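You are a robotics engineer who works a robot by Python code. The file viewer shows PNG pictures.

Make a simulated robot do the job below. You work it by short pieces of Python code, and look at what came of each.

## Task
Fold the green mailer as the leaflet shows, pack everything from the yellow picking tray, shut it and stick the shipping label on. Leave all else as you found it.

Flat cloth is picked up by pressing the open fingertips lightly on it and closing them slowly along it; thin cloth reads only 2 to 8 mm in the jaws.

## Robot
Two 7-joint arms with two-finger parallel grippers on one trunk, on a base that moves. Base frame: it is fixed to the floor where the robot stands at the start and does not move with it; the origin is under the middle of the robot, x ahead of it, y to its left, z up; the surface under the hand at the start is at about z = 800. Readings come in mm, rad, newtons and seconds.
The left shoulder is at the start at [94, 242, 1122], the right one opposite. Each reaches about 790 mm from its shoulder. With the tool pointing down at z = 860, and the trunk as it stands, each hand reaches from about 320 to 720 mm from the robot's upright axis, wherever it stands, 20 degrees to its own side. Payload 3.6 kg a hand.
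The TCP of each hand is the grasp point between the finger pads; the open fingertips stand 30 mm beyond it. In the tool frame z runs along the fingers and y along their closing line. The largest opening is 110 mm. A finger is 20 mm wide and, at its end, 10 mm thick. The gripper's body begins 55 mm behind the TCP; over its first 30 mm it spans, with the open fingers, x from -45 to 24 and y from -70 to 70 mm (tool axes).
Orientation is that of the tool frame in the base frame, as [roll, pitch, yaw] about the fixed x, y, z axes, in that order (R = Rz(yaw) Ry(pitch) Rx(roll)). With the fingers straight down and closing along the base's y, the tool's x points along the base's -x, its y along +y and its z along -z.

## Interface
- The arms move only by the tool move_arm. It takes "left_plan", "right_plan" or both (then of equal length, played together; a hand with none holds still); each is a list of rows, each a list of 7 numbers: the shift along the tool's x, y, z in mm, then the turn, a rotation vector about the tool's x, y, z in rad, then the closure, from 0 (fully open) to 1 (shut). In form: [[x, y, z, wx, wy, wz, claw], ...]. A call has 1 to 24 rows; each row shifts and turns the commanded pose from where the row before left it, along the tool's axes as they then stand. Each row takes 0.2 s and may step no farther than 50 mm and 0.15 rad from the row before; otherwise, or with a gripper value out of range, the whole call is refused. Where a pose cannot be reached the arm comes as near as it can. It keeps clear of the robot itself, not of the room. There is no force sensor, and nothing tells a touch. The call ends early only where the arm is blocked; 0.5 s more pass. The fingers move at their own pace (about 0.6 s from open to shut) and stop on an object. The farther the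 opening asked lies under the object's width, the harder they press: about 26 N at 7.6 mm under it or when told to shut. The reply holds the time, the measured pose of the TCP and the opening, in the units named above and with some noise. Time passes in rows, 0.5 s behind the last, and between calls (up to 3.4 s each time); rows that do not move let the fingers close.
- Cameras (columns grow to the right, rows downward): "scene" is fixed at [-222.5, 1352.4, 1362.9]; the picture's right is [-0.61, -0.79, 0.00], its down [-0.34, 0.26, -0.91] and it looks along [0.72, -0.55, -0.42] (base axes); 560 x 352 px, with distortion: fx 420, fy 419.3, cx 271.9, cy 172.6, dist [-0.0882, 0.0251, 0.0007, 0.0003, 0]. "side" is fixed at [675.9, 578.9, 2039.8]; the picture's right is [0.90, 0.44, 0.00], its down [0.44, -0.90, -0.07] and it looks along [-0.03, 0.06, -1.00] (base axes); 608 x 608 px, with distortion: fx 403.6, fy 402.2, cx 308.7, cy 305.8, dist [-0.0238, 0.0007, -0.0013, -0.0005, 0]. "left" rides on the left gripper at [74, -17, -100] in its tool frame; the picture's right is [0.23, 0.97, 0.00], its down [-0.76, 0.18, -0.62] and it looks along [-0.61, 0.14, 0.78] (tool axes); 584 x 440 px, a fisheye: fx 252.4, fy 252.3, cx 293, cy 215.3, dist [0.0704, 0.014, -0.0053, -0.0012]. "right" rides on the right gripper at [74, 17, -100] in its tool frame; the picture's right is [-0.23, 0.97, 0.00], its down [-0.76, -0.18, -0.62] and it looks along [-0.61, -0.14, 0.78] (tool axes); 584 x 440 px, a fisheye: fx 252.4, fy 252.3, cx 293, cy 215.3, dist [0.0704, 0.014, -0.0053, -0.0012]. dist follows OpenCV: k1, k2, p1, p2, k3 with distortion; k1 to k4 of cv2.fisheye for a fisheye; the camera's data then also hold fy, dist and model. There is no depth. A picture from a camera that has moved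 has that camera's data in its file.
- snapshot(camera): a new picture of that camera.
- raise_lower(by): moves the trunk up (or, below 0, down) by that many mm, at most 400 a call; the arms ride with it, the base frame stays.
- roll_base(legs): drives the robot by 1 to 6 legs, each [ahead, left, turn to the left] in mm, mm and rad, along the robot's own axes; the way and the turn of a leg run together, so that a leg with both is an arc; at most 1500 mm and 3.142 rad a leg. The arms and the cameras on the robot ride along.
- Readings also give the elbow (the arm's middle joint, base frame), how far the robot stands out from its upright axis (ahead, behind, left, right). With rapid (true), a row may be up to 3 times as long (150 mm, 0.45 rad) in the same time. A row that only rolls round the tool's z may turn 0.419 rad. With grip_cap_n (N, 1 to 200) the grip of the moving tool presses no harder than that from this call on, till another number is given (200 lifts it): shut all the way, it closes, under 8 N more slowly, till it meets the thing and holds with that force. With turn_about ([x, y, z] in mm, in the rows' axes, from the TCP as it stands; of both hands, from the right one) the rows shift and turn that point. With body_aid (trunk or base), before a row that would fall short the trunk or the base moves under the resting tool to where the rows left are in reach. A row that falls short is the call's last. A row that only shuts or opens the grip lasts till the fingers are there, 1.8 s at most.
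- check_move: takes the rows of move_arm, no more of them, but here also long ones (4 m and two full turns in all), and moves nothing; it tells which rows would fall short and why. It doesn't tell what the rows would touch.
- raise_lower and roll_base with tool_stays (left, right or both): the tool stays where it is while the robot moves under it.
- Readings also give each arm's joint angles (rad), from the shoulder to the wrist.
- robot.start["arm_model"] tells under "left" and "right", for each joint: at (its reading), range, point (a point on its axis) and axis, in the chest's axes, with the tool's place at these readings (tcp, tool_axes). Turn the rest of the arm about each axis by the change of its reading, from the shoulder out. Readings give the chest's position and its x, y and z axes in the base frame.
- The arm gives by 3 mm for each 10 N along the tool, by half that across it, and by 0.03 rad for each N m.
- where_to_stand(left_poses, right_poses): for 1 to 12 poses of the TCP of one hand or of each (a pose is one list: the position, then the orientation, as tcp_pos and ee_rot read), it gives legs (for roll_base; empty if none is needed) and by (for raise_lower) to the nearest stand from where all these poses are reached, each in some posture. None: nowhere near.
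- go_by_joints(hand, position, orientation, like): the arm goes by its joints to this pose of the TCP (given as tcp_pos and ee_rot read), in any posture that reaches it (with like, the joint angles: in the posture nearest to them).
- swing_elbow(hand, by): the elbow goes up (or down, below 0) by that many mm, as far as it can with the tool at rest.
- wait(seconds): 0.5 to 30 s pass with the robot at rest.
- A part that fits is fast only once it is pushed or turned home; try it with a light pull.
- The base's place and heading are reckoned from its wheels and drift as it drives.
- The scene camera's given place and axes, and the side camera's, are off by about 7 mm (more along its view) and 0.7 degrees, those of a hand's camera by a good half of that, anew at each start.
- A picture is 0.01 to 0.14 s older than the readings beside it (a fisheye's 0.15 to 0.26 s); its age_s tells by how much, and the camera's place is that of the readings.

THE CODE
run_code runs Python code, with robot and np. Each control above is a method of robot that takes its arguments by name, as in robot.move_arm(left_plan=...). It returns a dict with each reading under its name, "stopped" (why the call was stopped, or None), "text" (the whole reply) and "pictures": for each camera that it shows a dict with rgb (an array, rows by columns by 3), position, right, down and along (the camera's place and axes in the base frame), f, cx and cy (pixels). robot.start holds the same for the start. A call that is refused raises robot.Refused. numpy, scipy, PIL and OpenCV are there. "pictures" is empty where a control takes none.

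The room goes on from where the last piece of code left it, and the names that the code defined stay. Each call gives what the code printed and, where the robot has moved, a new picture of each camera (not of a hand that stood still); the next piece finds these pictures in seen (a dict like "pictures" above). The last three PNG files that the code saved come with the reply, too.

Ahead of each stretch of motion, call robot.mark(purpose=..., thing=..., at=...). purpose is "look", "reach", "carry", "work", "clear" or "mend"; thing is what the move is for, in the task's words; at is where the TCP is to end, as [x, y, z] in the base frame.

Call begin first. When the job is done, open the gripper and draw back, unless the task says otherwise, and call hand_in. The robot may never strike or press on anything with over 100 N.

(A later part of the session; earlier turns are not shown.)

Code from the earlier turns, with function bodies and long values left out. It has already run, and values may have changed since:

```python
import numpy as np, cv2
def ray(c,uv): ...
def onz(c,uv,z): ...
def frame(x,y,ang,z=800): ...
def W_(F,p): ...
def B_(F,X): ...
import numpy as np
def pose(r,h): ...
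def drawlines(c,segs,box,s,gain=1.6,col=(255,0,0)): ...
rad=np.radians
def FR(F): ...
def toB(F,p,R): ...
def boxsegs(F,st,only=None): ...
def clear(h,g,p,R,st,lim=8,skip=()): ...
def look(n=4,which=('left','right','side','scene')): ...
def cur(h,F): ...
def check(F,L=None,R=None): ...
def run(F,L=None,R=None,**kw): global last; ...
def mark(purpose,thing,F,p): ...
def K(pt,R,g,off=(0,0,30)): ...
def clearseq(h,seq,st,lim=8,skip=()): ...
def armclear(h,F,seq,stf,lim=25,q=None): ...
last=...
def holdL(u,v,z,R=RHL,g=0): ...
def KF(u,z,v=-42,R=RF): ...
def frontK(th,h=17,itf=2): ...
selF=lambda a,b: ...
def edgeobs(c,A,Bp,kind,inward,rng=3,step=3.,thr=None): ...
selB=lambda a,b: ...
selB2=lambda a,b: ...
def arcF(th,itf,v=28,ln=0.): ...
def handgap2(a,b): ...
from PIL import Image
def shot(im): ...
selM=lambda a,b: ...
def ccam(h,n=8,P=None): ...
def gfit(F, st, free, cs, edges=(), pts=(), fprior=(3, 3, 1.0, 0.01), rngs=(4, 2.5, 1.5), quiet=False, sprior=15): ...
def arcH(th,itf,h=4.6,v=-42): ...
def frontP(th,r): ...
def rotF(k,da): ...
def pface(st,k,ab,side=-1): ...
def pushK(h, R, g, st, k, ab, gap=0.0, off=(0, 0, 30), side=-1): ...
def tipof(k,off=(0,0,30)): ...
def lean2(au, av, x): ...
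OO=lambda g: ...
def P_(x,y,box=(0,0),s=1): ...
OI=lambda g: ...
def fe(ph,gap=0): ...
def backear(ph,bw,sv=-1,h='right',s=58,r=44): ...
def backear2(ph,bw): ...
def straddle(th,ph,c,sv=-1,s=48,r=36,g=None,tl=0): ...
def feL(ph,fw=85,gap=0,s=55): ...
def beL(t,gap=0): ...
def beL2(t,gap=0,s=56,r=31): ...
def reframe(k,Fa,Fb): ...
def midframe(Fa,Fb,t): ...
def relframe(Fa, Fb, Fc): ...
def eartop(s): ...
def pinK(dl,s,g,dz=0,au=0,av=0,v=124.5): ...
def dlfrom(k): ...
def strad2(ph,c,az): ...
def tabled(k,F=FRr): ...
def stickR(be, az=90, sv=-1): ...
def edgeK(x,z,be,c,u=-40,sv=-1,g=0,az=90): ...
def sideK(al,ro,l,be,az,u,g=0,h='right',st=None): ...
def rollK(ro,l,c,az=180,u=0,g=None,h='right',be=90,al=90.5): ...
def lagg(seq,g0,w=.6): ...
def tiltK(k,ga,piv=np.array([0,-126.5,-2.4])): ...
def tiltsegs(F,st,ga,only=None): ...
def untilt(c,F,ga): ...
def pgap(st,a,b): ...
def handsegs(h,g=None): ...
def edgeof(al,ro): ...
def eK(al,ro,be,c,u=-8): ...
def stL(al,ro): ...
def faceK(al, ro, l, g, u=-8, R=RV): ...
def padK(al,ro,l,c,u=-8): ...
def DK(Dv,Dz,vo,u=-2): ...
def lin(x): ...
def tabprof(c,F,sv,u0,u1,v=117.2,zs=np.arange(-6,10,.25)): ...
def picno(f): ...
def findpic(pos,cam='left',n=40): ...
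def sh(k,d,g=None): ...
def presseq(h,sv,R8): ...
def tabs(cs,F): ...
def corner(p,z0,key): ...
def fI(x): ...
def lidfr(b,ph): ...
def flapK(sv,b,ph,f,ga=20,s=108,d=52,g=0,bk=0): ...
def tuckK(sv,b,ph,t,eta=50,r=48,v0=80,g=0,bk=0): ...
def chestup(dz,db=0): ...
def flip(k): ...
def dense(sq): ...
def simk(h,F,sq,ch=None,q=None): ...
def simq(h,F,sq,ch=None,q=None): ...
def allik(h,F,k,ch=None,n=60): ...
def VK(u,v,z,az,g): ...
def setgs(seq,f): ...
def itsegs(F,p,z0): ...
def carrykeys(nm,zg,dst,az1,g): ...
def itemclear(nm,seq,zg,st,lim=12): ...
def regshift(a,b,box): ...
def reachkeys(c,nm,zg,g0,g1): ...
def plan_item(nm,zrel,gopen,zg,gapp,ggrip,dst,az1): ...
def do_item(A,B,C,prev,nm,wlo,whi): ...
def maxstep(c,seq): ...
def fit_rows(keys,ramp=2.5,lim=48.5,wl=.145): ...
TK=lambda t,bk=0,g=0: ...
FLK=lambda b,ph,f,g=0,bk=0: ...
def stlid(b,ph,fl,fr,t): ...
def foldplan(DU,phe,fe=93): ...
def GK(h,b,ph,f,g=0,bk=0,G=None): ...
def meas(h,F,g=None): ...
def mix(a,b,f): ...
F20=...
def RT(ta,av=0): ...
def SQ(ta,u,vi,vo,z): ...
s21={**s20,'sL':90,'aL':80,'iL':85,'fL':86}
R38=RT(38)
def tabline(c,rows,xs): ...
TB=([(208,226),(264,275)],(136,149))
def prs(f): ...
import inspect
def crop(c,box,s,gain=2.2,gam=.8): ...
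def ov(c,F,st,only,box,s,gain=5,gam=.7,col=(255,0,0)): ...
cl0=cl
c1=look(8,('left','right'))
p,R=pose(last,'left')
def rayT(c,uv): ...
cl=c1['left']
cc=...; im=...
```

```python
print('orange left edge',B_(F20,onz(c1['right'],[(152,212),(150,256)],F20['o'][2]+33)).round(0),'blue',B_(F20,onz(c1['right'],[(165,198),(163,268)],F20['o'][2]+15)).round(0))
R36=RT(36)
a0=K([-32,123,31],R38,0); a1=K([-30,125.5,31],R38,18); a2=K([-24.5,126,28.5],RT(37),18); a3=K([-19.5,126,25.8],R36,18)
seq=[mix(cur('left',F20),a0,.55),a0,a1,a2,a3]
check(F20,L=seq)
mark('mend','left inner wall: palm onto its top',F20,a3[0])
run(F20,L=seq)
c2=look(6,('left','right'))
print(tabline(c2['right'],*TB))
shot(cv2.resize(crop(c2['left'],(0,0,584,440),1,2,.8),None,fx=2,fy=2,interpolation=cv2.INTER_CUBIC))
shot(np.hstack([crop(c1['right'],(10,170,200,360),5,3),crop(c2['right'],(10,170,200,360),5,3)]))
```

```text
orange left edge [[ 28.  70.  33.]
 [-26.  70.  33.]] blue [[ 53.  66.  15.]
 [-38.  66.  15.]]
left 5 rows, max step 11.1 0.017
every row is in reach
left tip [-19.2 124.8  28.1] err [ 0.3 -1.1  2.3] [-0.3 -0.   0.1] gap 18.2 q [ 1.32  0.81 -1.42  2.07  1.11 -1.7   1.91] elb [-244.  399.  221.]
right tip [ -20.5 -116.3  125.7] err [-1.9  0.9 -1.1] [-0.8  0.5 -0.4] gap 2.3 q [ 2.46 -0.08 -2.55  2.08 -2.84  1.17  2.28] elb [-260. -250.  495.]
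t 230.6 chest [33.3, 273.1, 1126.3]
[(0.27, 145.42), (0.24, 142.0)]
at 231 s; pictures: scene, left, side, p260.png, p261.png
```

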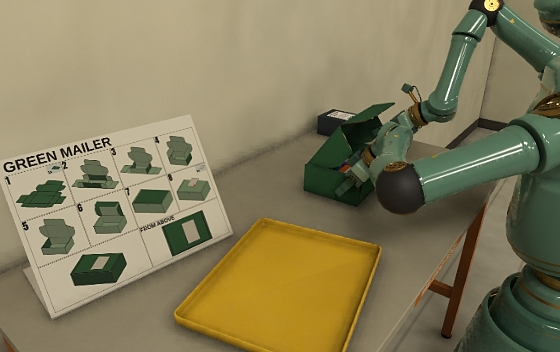

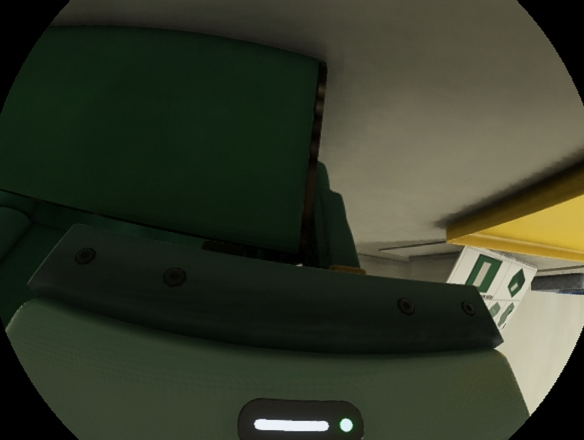

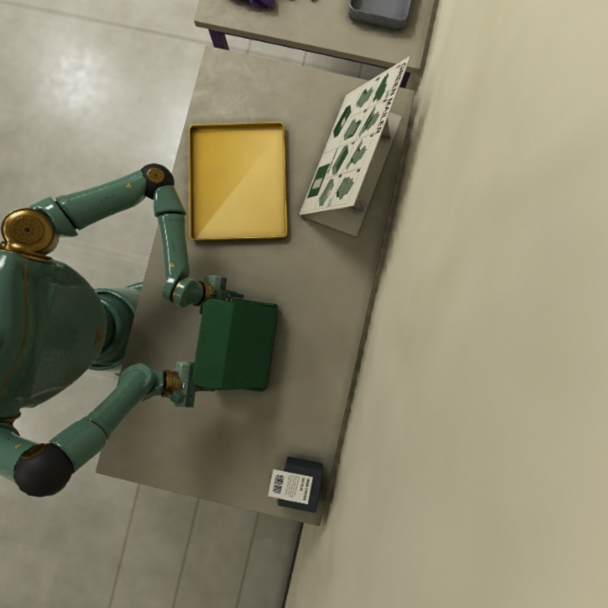

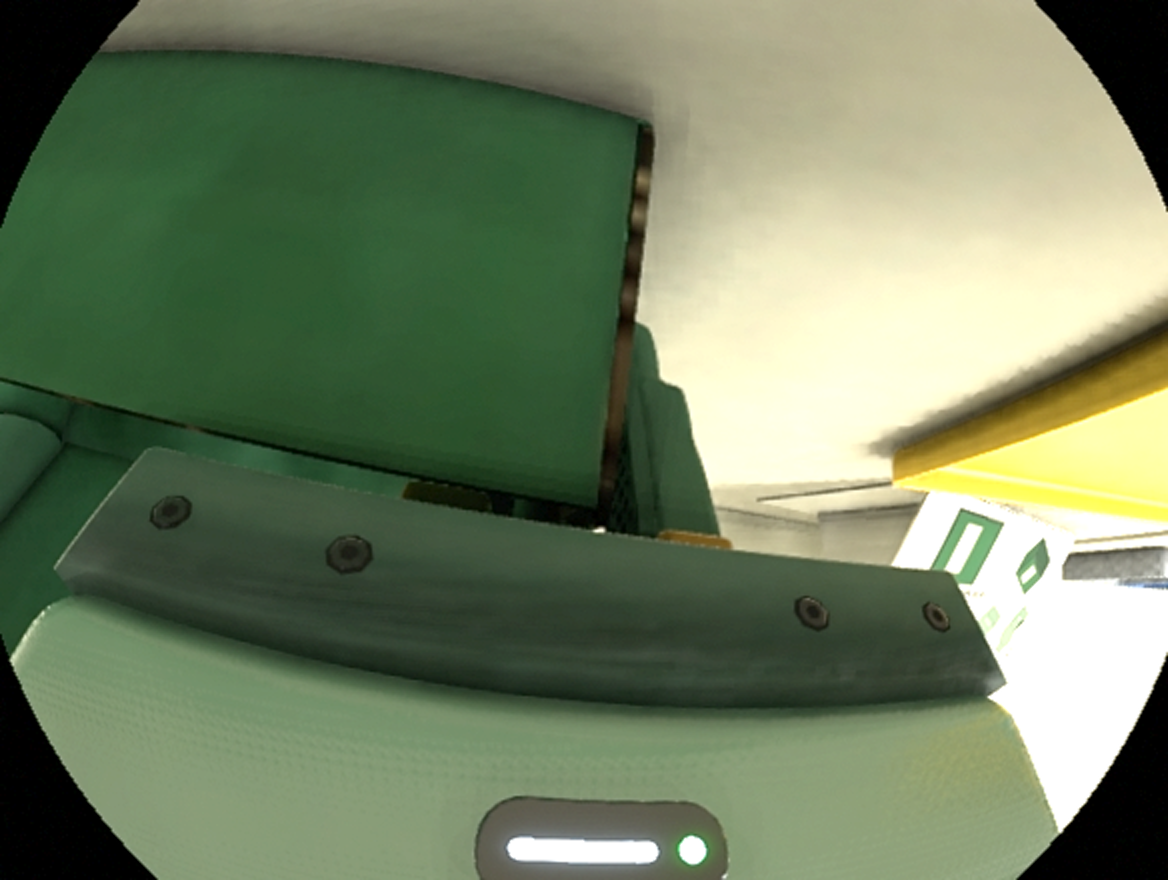

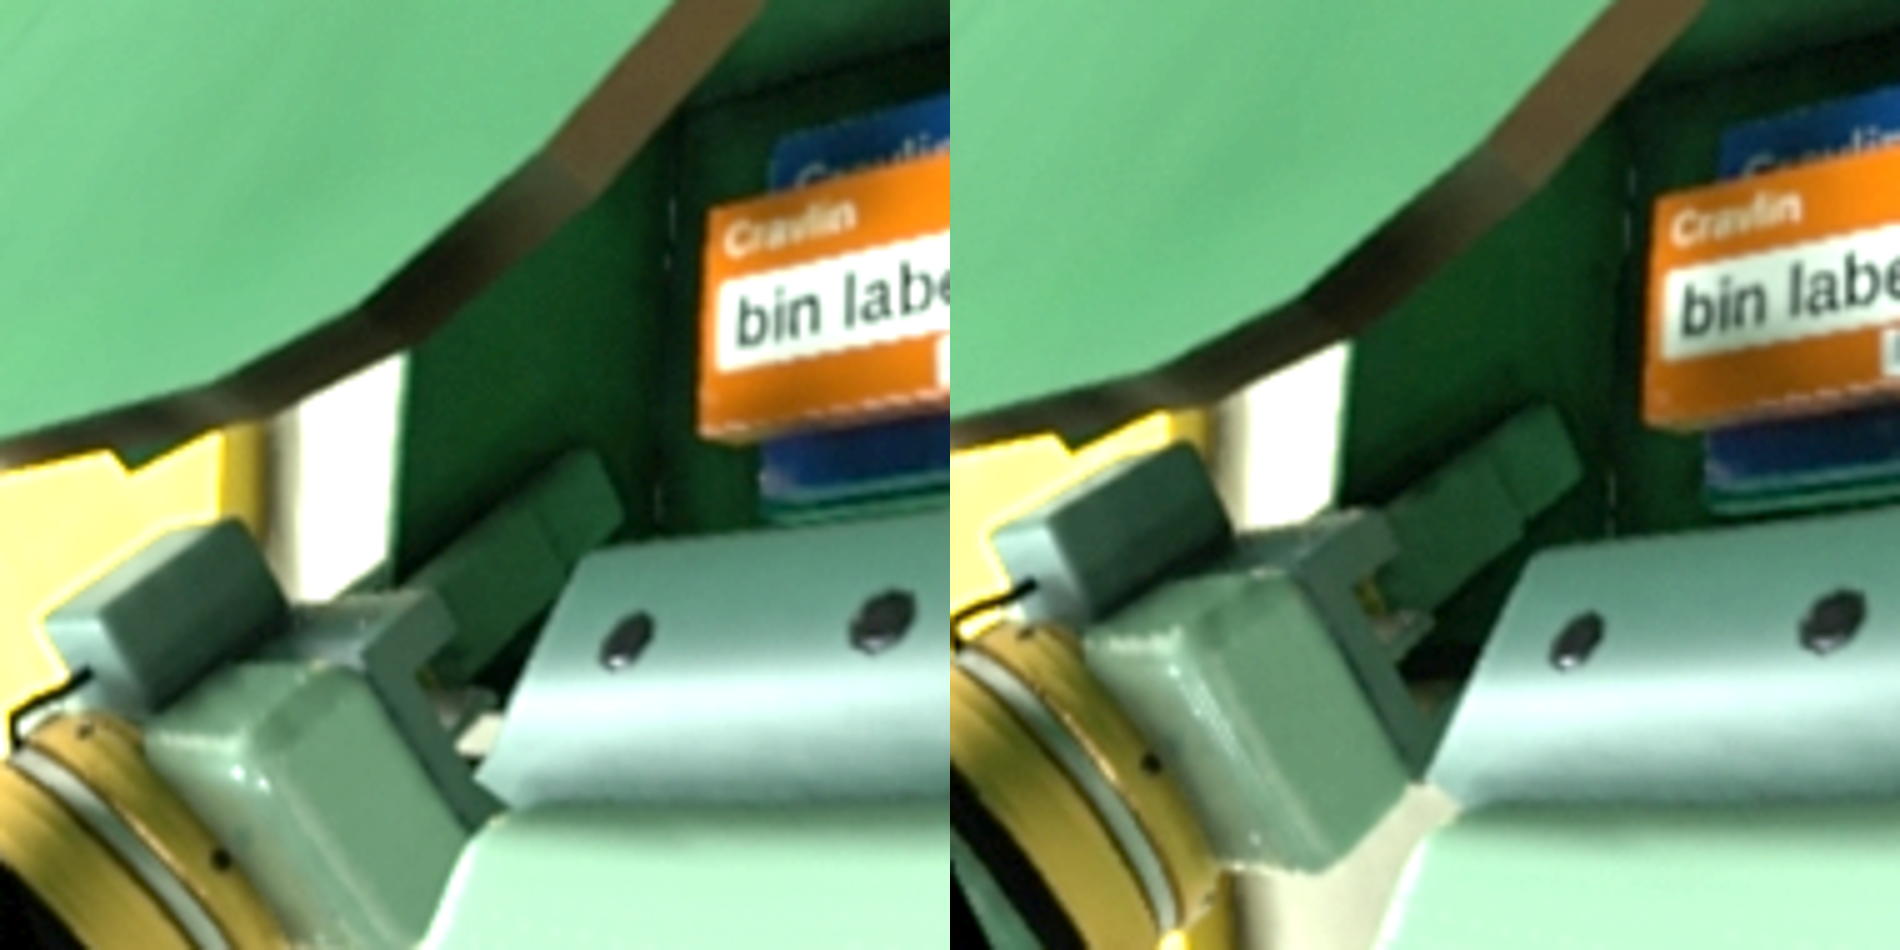

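```python
def frontedge(cc,z=-1.5,y0=15,y1=85):
    g=cc['rgb'].astype(float)[...,0]; B=[]
    for x in range(85,310,25):
        col=g[y0:y1,x-1:x+2].mean(1); d=-np.diff(col); i=d.argmax(); w=np.clip(d[i-2:i+3],0,None); B.append((x,y0+i+.5+(w*np.arange(-2,3)).sum()/w.sum()))
    X=B_(F20,onz(cc,B,F20['o'][2]+z)); k=np.polyfit(X[:,1],X[:,0],1); return round(np.polyval(k,122),1),round(-np.degrees(k[0]),2)
def intool(h,P,F=F20):
    p,R=toB(F,*pose(last,h)); return (R.T@(np.array(P,float)-p)).round(1)
ue,yw=frontedge(c2['left']); print(ue,yw,frontedge(c1['left']))
du=ue+82.5
print('corner',B_(F20,onz(c2['left'],[(326,63)],F20['o'][2]-1.5)))
for nm,P in (('ridge',(-78+du,121,84.6)),('level',(-78+du,121,81.7)),('fw out',(-88.7+du,115,79.1)),('fw in',(-86.3+du,115,79.2)),('flap',(-49.4+du,114,145.4))): print(nm,intool('left',P))
shot(crop(c2['left'],(230,225,330,280),16,10,.7))
shot(crop(c2['right'],(10,240,130,340),14,3,.8))
```

```text
-71.7 -1.99 (np.float64(-80.4), np.float64(-0.18))
corner [[-70.29 129.27  -1.5 ]]
ridge [  5.6  -4.  -43.9]
level [  7.3  -4.  -41.6]
fw out [ 17.5  -9.9 -45.7]
fw in [ 15.5  -9.9 -44.4]
flap [-53.3 -11.4 -76.2]
at 231 s; pictures: p262.png, p263.png
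```

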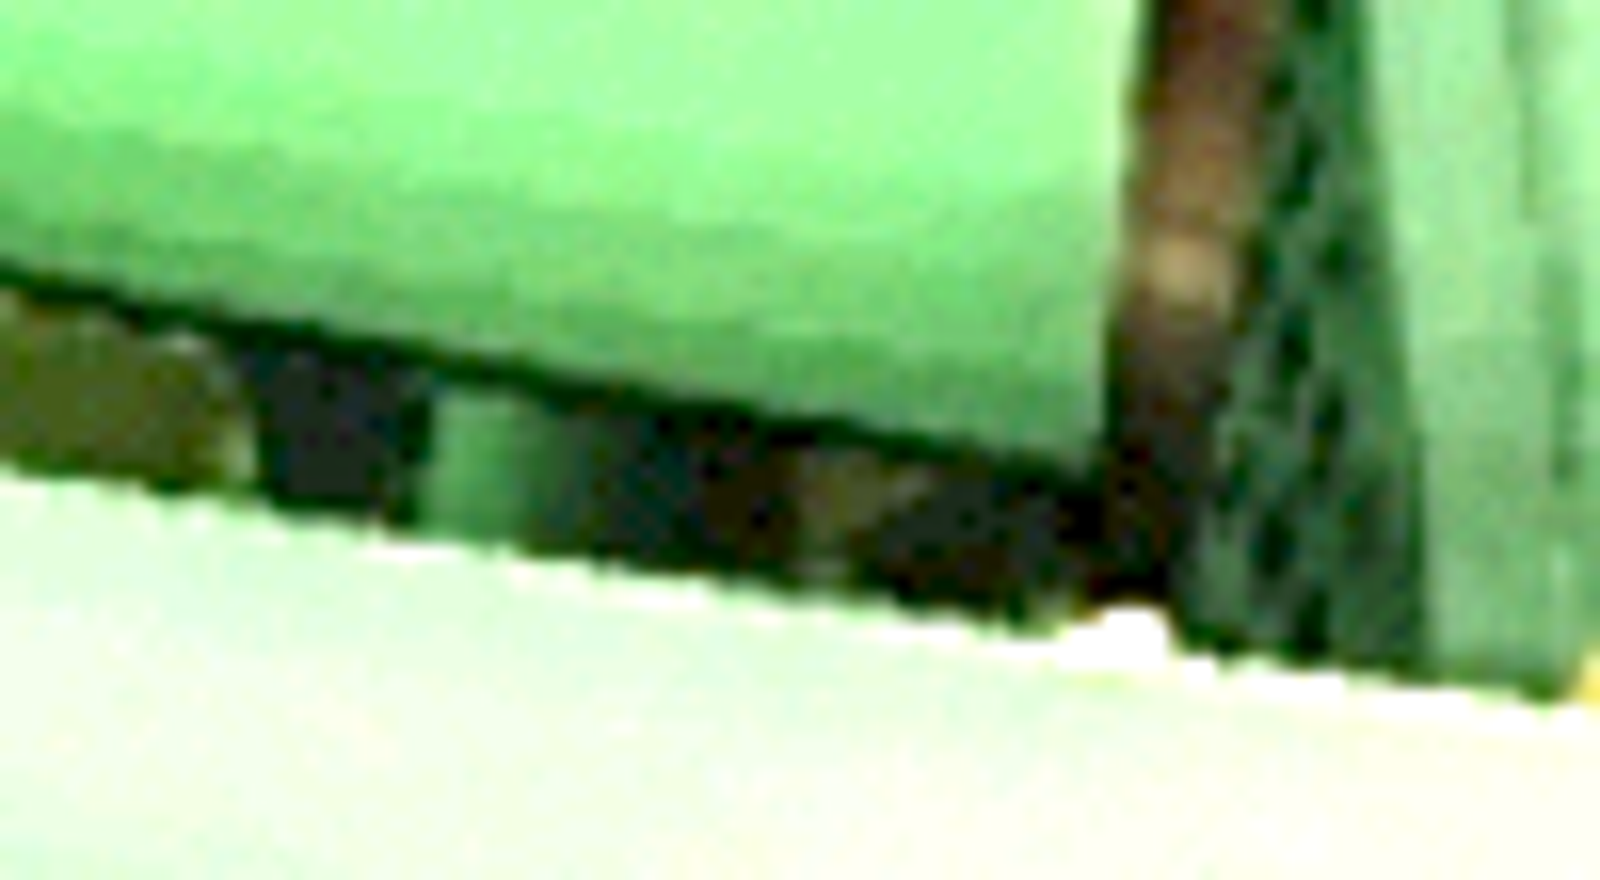

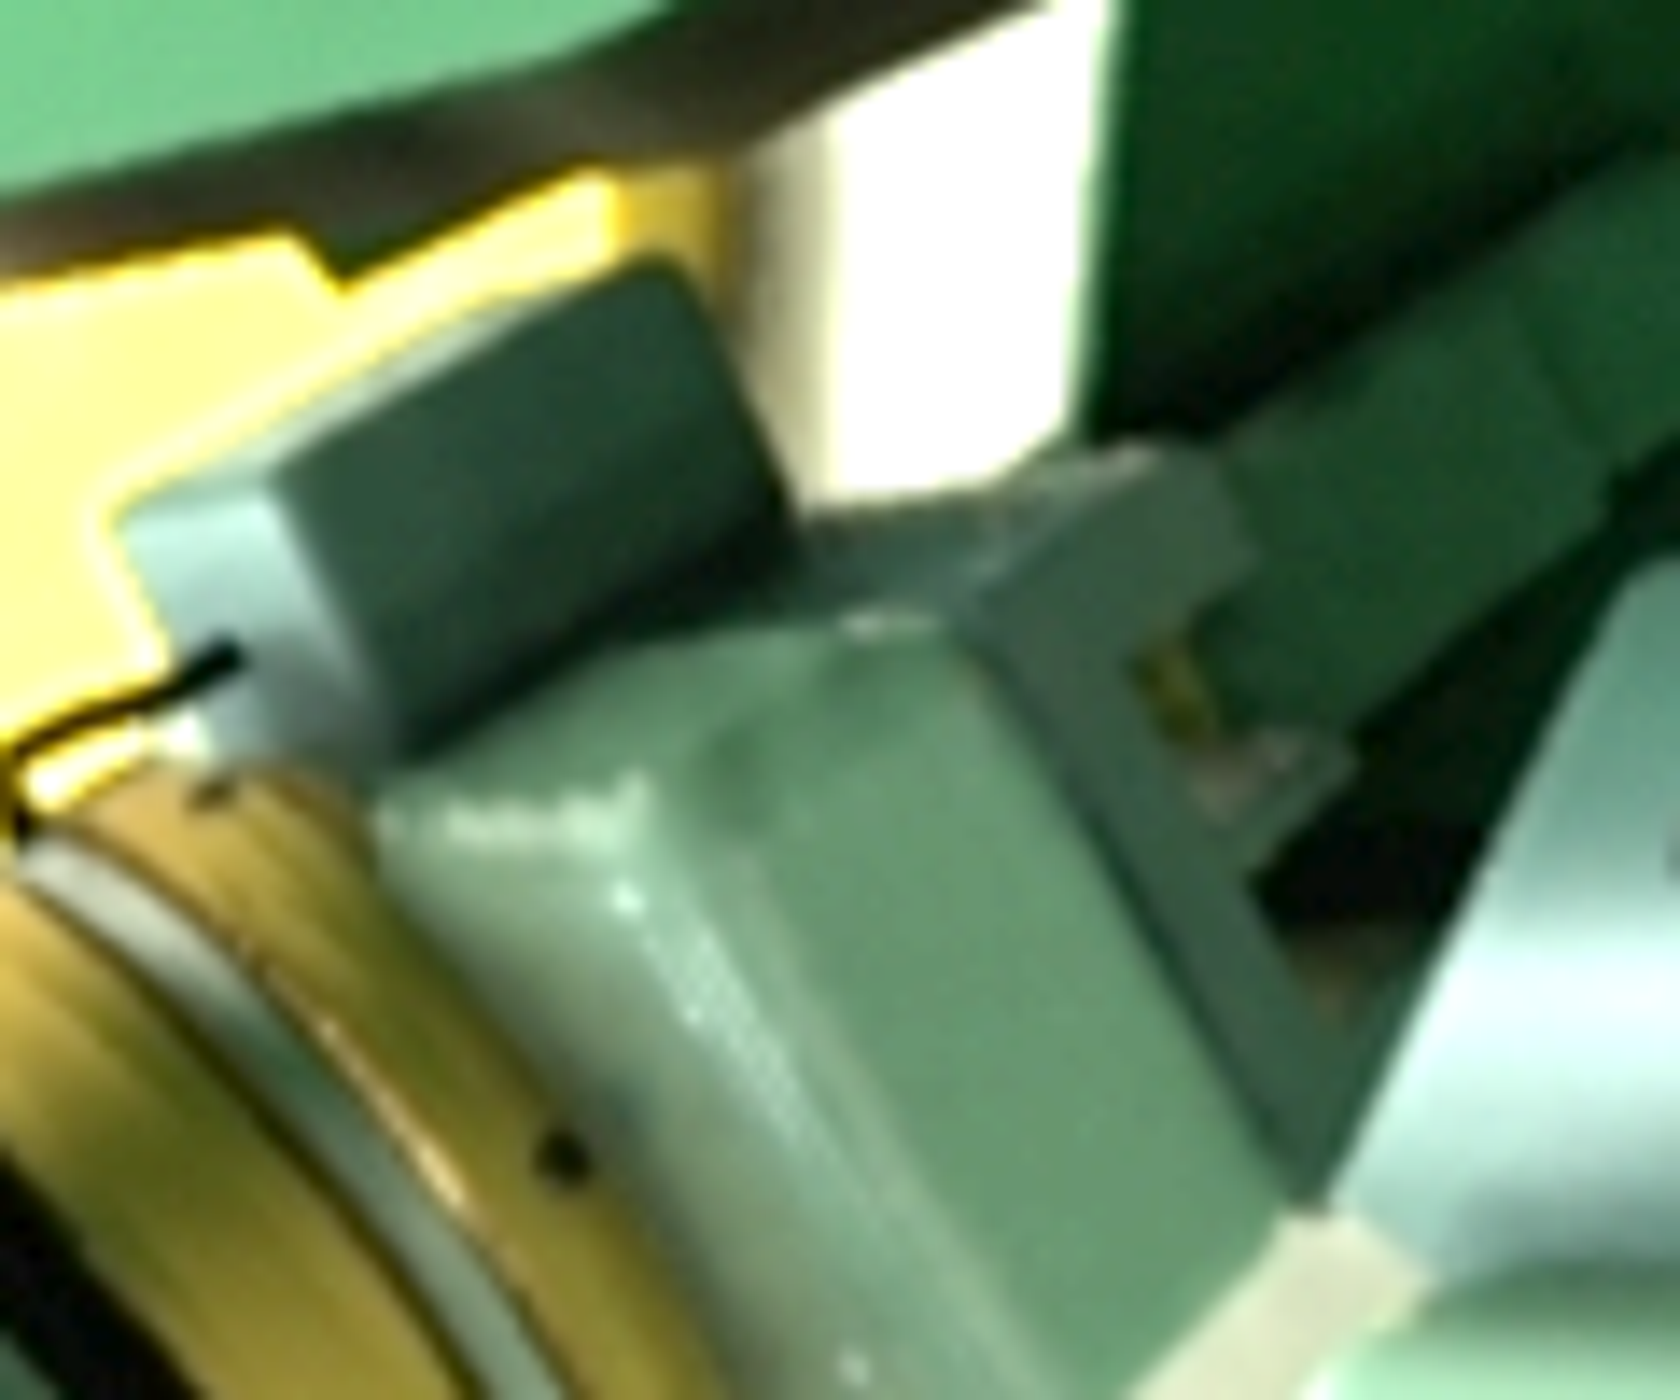

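```python
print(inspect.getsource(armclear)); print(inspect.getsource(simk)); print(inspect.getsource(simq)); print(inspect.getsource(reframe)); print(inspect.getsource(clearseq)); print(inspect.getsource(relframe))
sd=look(4,('side','scene'))
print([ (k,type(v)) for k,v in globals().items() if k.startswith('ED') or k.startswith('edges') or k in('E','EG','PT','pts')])
```

```text
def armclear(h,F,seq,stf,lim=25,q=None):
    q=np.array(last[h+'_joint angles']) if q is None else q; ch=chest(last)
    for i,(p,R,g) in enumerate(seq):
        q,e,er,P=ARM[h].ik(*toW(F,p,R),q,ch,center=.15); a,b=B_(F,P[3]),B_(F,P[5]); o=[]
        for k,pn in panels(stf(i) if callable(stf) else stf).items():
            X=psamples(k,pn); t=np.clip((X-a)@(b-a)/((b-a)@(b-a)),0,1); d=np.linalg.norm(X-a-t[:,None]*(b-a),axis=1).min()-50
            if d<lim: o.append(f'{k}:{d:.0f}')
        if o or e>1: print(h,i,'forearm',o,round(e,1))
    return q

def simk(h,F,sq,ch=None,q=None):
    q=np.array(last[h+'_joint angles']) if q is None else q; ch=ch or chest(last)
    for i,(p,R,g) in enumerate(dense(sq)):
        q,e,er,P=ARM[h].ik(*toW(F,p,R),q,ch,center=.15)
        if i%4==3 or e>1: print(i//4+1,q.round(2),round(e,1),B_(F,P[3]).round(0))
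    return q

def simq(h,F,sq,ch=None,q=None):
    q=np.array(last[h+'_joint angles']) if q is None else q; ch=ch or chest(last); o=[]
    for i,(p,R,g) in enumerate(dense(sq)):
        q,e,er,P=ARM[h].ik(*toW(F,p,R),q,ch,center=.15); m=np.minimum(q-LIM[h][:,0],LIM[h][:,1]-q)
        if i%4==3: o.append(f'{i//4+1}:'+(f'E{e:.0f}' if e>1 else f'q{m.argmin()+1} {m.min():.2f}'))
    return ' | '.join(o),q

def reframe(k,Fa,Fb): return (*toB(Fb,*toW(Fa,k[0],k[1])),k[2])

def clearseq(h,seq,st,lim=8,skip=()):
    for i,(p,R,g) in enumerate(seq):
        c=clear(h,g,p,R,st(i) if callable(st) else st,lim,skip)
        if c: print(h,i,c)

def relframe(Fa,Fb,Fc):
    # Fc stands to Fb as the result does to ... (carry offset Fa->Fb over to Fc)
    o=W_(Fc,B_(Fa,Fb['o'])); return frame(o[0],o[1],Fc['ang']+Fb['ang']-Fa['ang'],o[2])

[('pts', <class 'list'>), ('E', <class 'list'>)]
at 231 s; pictures: none, as the robot has not moved
```

```python
def outeredge(cc,uF):
    g=cc['rgb'].astype(float)[...,0]; B=[]
    for y in range(78,150,12):
        row=g[y-1:y+2,300:345].mean(0); d=np.diff(row); i=d.argmax(); w=np.clip(d[i-2:i+3],0,None); B.append((300+i+.5+(w*np.arange(-2,3)).sum()/w.sum(),y))
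    r=ray(cc,B)@FR(F20); o=B_(F20,cc['position']); X=o+r*((uF-o[0])/r[:,0])[:,None]; return X.round(1)[:,1:].T
print(outeredge(c1['left'],-80)); print(outeredge(c2['left'],-71.2))
def subframe(F,du,dv,dy,dz=0):
    o=W_(F,[du,dv,dz]); return frame(o[0],o[1],F['ang']+dy,o[2])
F21=subframe(F20,6.6,1.2,-2.0)
s22={**s21,'aL':65,'iL':115,'fL':88,'lid':35}
print(tipof(meas('left',F21)),tipof(meas('right',F21)))
def PK(ta,g,vi,xc=16,zc=81.7,dz=0,av=0):
    a=rad(ta); return K([-78+85*np.sin(a)+xc*np.cos(a),vi+g/2,zc-85*np.cos(a)+xc*np.sin(a)+dz],RT(ta,av),g)
for ta,g in ((36,18),(33,40),(30,48),(30,64),(27,64),(27,80)):
    k=PK(ta,g,117.5); print(ta,g,tipof(k),clear('left',g,k[0],k[1],s22,12)); armclear('left',F21,[k],s22,30)
im=drawlines(sd['side'],boxsegs(F21,s22,['lid','t','sL','sR','b']),(150,260,310,420),6)
im2=drawlines(c2['right'],boxsegs(F21,s22,['lid','t','fL','iL','aL','aR','b']),(0,0,400,340),2.82,2.5)
shot(np.hstack([im[:958],im2[:958,:1000]]))
```

```text
[[126.9 127.  124.5 127.2 127.1 127.3]
 [  3.5  10.3  17.5  22.6  28.3  33.6]]
[[129.8 127.1 129.9 129.8 129.8 129.8]
 [  8.7  16.4  21.7  27.6  33.   38.1]]
[-30.1 122.6  28.1] [ -22.9 -118.3  125.7]
36 18 [-15.1 126.5  22.3] ['f:body:-1', 'eFL:body:-1', 'eBL:tip-:11', 'fL:motor:-7', 't:wrist:8', 'sL:body:-3', 'aL:body:-3', 'iL:body:-3']
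left 0 forearm ['t:21'] 0.0
33 40 [-18.3 137.5  19.1] ['f:body:-1', 'eFL:body:-1', 'fL:motor:-8', 't:wrist:6', 'sL:body:-2', 'aL:body:-3', 'iL:body:-3']
left 0 forearm ['t:19'] 0.0
30 48 [-21.6 141.5  16.1] ['base:tip-:11', 'f:body:-1', 'eFL:body:-0', 'fL:motor:-4', 't:wrist:2', 'sL:body:-2', 'aL:body:-3', 'iL:body:-3']
left 0 forearm ['t:15'] 0.0
30 64 [-21.6 149.5  16.1] ['base:tip-:11', 'f:body:-1', 'eFL:body:-0', 'fL:motor:4', 't:wrist:7', 'sL:body:-2', 'aL:body:-3', 'iL:body:-3']
left 0 forearm ['t:20'] 0.0
27 64 [-25.2 149.5  13.2] ['base:tip-:9', 'f:body:-1', 'eFL:body:0', 'fL:motor:4', 't:wrist:2', 'sL:body:-2', 'aL:body:-3', 'iL:body:-3']
left 0 forearm ['t:15'] 0.0
27 80 [-25.2 157.5  13.2] ['base:tip-:9', 'f:body:-1', 'eFL:body:0', 'fL:body:9', 't:wrist:8', 'sL:body:-2', 'aL:body:-3', 'iL:body:-3']
left 0 forearm ['t:21'] 0.0
at 231 s; pictures: p264.png
```

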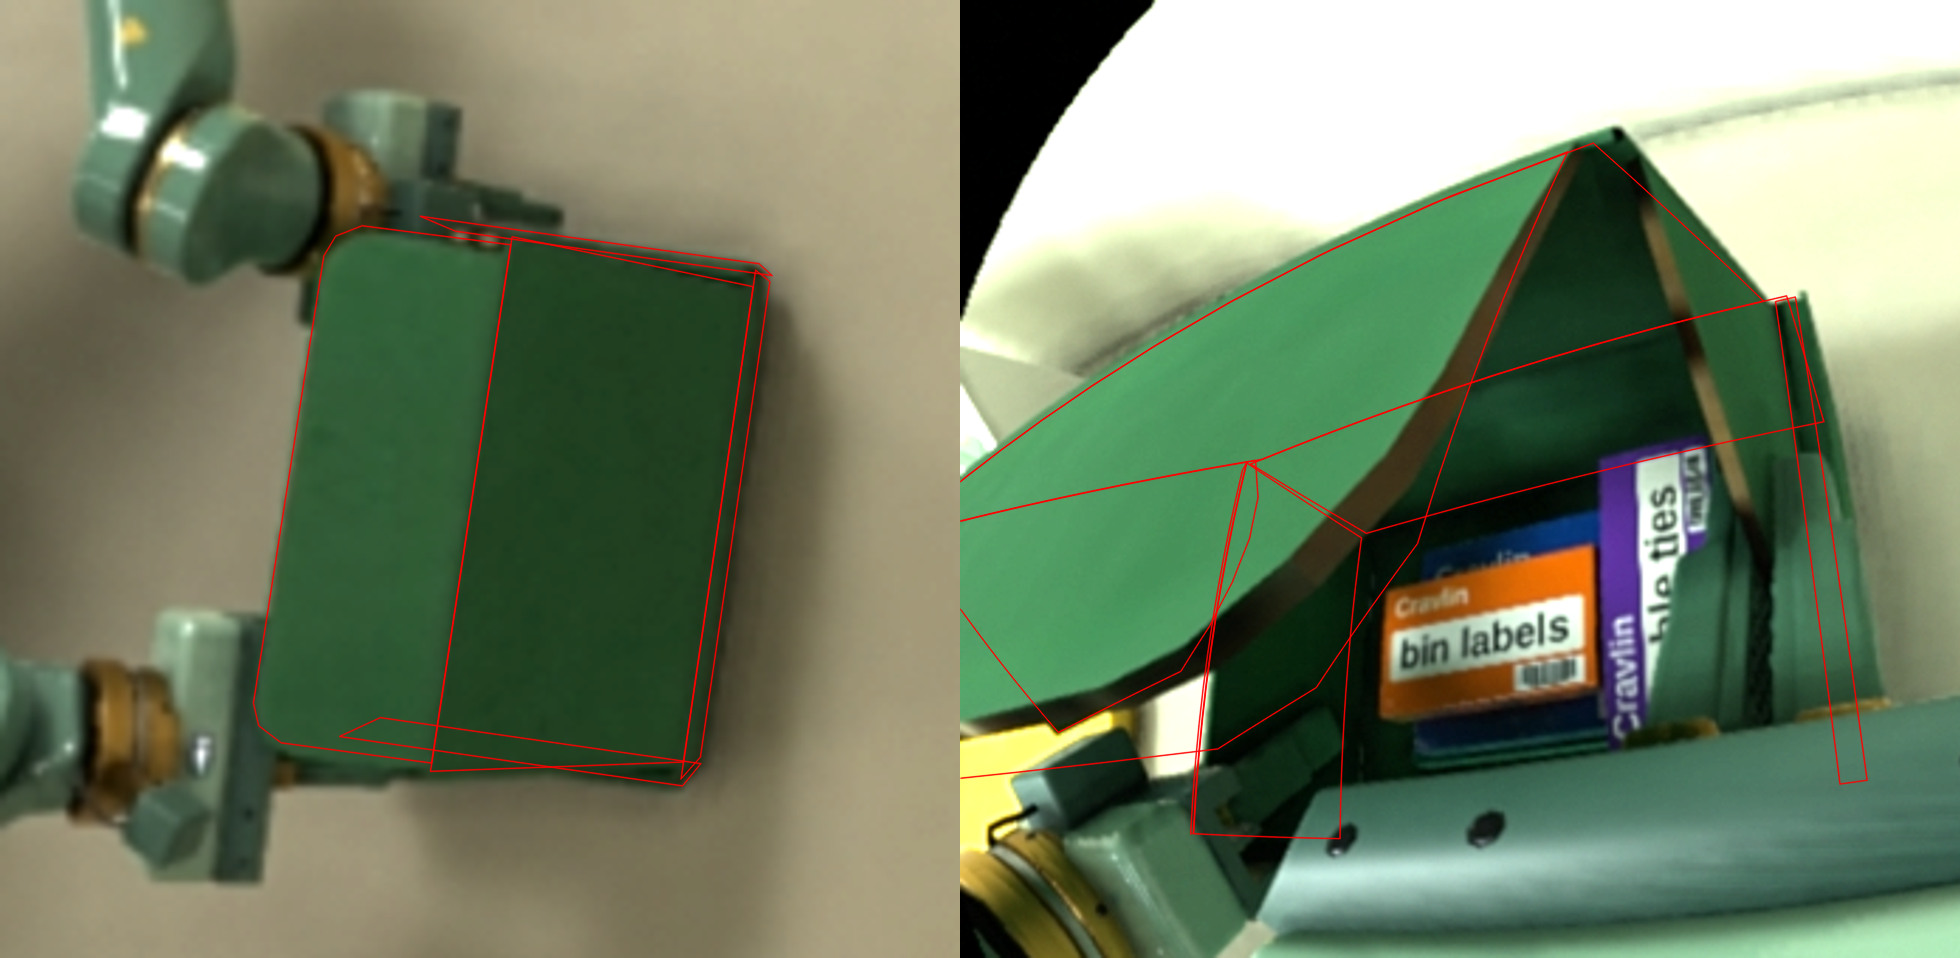

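```python
F21=subframe(F20,6.6,.6,-2.0)
def EK(ta,g,vi,uc=-73.5,zc=81.7,av=0):
    # front rib's outer edge at (uc,zc); inner pad at vi
    a=rad(ta); return K([uc+85*np.sin(a)+24*np.cos(a),vi+g/2,zc-85*np.cos(a)+24*np.sin(a)],RT(ta,av),g)
k0=cur('left',F21); print(tipof(k0),tipof(meas('left',F21)))
e0=EK(30,64,117.0,zc=87.5); print(tipof(e0))
T=[(-30.3,124.3,26.3,36,27),(-30.3,126,27,36,40),(-30.3,131,27.5,35.5,53),(-29.5,138,27.5,34,64),(-27,144,27,32,64),(-22,147.5,26.5,30.5,64),(-15.5,149,26,30,64)]
seq=[K(t[:3],RT(t[3]),t[4]) for t in T]+[e0]
for i,k in enumerate(seq): print(i,tipof(k),'pad',round(tipof(k)[1]-k[2]/2,1),'rib',(k[0]+k[1]@np.array([24,0,-55])).round(1)[[0,2]],clear('left',k[2],k[0],k[1],s22,5,skip=('iL',)))
armclear('left',F21,seq,s22,15); check(F21,L=seq); print(simq('left',F21,seq)[0])
```

```text
[-30.5 124.4  25.8] [-30.1 123.2  28.1]
[-10.2 149.   25.9]
0 [-30.3 124.3  26.3] pad 110.8 rib [-99.7  81. ] ['f:fing-:3', 'fL:motor:3']
1 [-30.3 126.   27. ] pad 106.0 rib [-99.7  81.7] ['f:fing-:3', 'fL:motor:3']
2 [-30.3 131.   27.5] pad 104.5 rib [-99.2  82.8] ['f:fing-:4', 'fL:motor:2']
3 [-29.5 138.   27.5] pad 106.0 rib [-96.9  84.5] ['fL:motor:-1']
4 [-27. 144.  27.] pad 112.0 rib [-92.4  86.4] ['fL:motor:-2']
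5 [-22.  147.5  26.5] pad 115.5 rib [-85.8  87.6] ['fL:motor:2', 'aL:fing-:2']
6 [-15.5 149.   26. ] pad 117.0 rib [-78.8  87.6] ['eFL:tip-:4', 'fL:body:1', 't:wrist:1', 'aL:fing-:1']
7 [-10.2 149.   25.9] pad 117.0 rib [-73.5  87.5] ['eFL:tip-:4', 'fL:body:-4', 't:wrist:-3', 'aL:fing-:1']
left 6 forearm ['t:14'] 0.0
left 7 forearm ['t:10'] 0.0
left 8 rows, max step 7.2 0.035
every row is in reach
1:q4 0.44 | 2:q4 0.44 | 3:q4 0.45 | 4:q4 0.48 | 5:q4 0.51 | 6:q4 0.54 | 7:q4 0.56
at 231 s; pictures: scene, side
```

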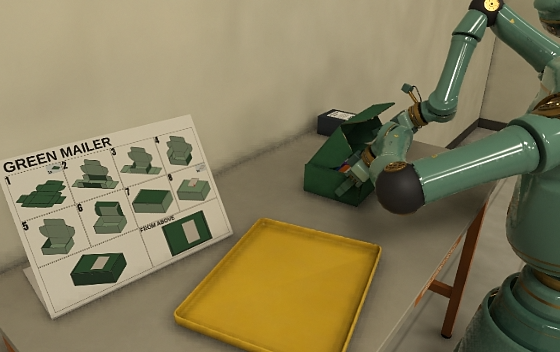

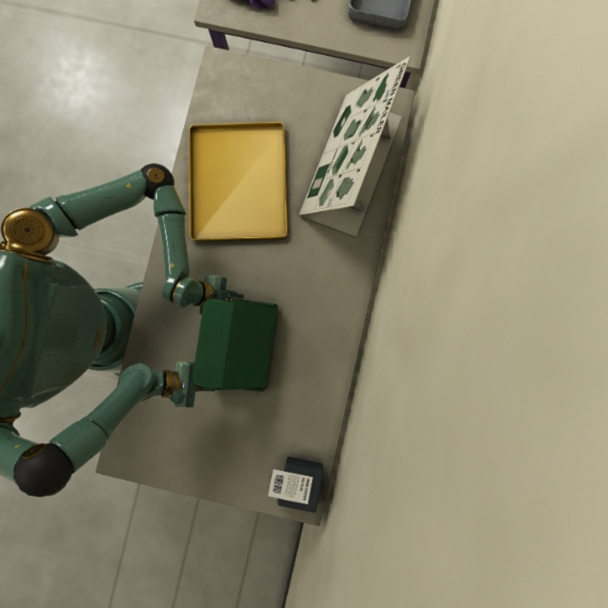

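```python
e0=EK(33,72,117.3,uc=-76,zc=86); print(tipof(e0))
T=[(-30.3,124.3,26.3,36,29),(-30.3,126,27,36,44),(-30.3,132,27.5,36,59),(-29.5,140,28,35.5,72),(-27,147,28.5,34.5,72),(-22,151.5,28.8,33.5,72),(-15.5,153.3,28.5,33,72)]
seq=[K(t[:3],RT(t[3]),t[4]) for t in T]+[e0]
for i,k in enumerate(seq): print(i,tipof(k),'pad',round(tipof(k)[1]-k[2]/2,1),'rib',(k[0]+k[1]@np.array([24,0,-55])).round(1)[[0,2]],clear('left',k[2],k[0],k[1],s22,5,skip=('iL',)))
mark('mend','left inner wall: palm onto its top',F21,e0[0])
run(F21,L=seq)
c3=look(6,('left','right'))
print(tabline(c3['right'],*TB), frontedge(c3['left']))
shot(cv2.resize(crop(c3['left'],(0,0,584,440),1,2,.8),None,fx=2,fy=2,interpolation=cv2.INTER_CUBIC))
shot(np.hstack([crop(c2['right'],(10,170,200,360),5,3),crop(c3['right'],(10,170,200,360),5,3)]))
```

```text
[ -9.6 153.3  27.8]
0 [-30.3 124.3  26.3] pad 109.8 rib [-99.7  81. ] ['f:fing-:3', 'fL:motor:3']
1 [-30.3 126.   27. ] pad 104.0 rib [-99.7  81.7] ['f:fing-:3', 'fL:motor:3']
2 [-30.3 132.   27.5] pad 102.5 rib [-99.7  82.2] ['f:fing-:4', 'fL:motor:3']
3 [-29.5 140.   28. ] pad 104.0 rib [-98.4  83.3] ['fL:motor:1']
4 [-27.  147.   28.5] pad 111.0 rib [-94.9  85. ] ['fL:motor:1']
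5 [-22.  151.5  28.8] pad 115.5 rib [-88.9  86.4] ['aL:fing-:2']
6 [-15.5 153.3  28.5] pad 117.3 rib [-81.9  86.7] ['eFL:tip-:3', 'sL:body:5', 'aL:fing-:1']
7 [ -9.6 153.3  27.8] pad 117.3 rib [-76.  86.] ['eFL:tip-:3', 'fL:body:1', 'sL:body:4', 'aL:fing-:1']
left tip [-10.  150.8  28.8] err [-0.4 -2.4  1. ] [-0.3  0.1 -0.2] gap 71.6 q [ 1.34  0.87 -1.38  1.99  1.19 -1.57  1.69] elb [-272.  405.  229.]
right tip [ -22.6 -117.9  125.4] err [-1.6  0.8 -1.4] [-0.8  0.3 -0.6] gap 2.3 q [ 2.46 -0.08 -2.55  2.08 -2.84  1.17  2.28] elb [-255. -258.  494.]
t 232.5 chest [33.2, 273.3, 1126.3]
Traceback (most recent call last):
  File "code214", line 8, in <module>
    print(tabline(c3['right'],*TB), frontedge(c3['left']))
                                    ~~~~~~~~~^^^^^^^^^^^^
  File "code210", line 4, in frontedge
    col=g[y0:y1,x-1:x+2].mean(1); d=-np.diff(col); i=d.argmax(); w=np.clip(d[i-2:i+3],0,None); B.append((x,y0+i+.5+(w*np.arange(-2,3)).sum()/w.sum()))
                                                                                                                    ~^~~~~~~~~~~~~~~~
ValueError: operands could not be broadcast together with shapes (4,) (5,)
at 232 s; pictures: scene, left, side
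```

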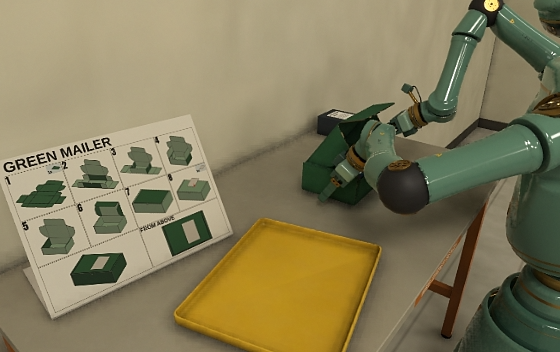

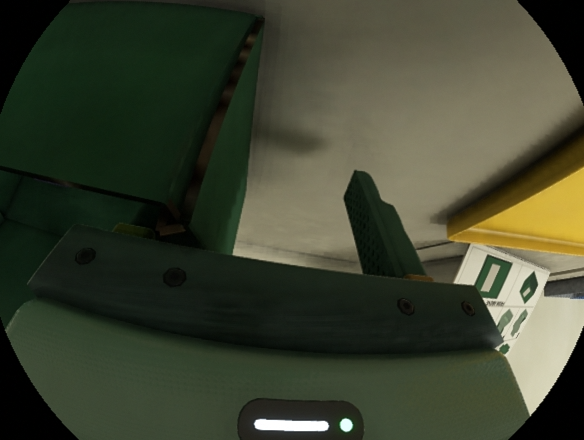

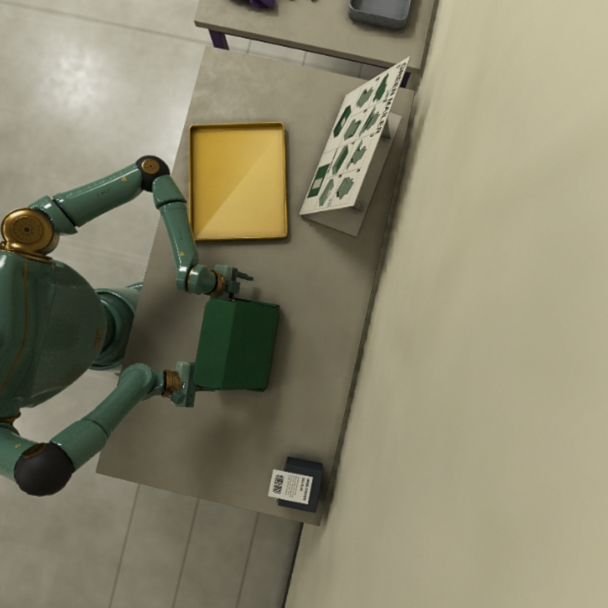

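```python
def frontedge(cc,F,xs,z=-1.5,y0=0,y1=60):
    g=cc['rgb'].astype(float)[...,0]; B=[]
    for x in xs:
        col=np.r_[[g[y0,x]]*2,g[y0:y1,x-1:x+2].mean(1)]; d=-np.diff(col); i=max(2,d[:-3].argmax()); w=np.clip(d[i-2:i+3],0,None); B.append((x,y0-2+i+.5+(w*np.arange(-2,3)).sum()/w.sum()))
    X=B_(F,onz(cc,B,F['o'][2]+z)); k=np.polyfit(X[:,1],X[:,0],1); return round(np.polyval(k,122),1),round(-np.degrees(k[0]),2),X[:,:2].round(1).T
print(frontedge(c3['left'],F21,range(195,255,10)))
print(tabline(c3['right'],[(203,221),(259,270)],(136,150)))
shot(ov(c3['left'],F21,s22,['f','sL','aL','iL'],(100,0,300,270),5,3,.8))
shot(crop(c3['left'],(105,170,235,260),13,7,.7))
shot(np.hstack([crop(c2['right'],(10,170,200,360),5,3),crop(c3['right'],(10,170,200,360),5,3)]))
```

```text
(np.float64(-75.8), np.float64(-1.62), array([[-76.5, -76.4, -76.3, -76.1, -76. , -75.9],
       [ 99.4, 103.5, 107.6, 111.6, 115.6, 119.5]]))
[(8.82, 148.9), (0.17, 138.86)]
at 232 s; pictures: p265.png, p266.png, p267.png
```

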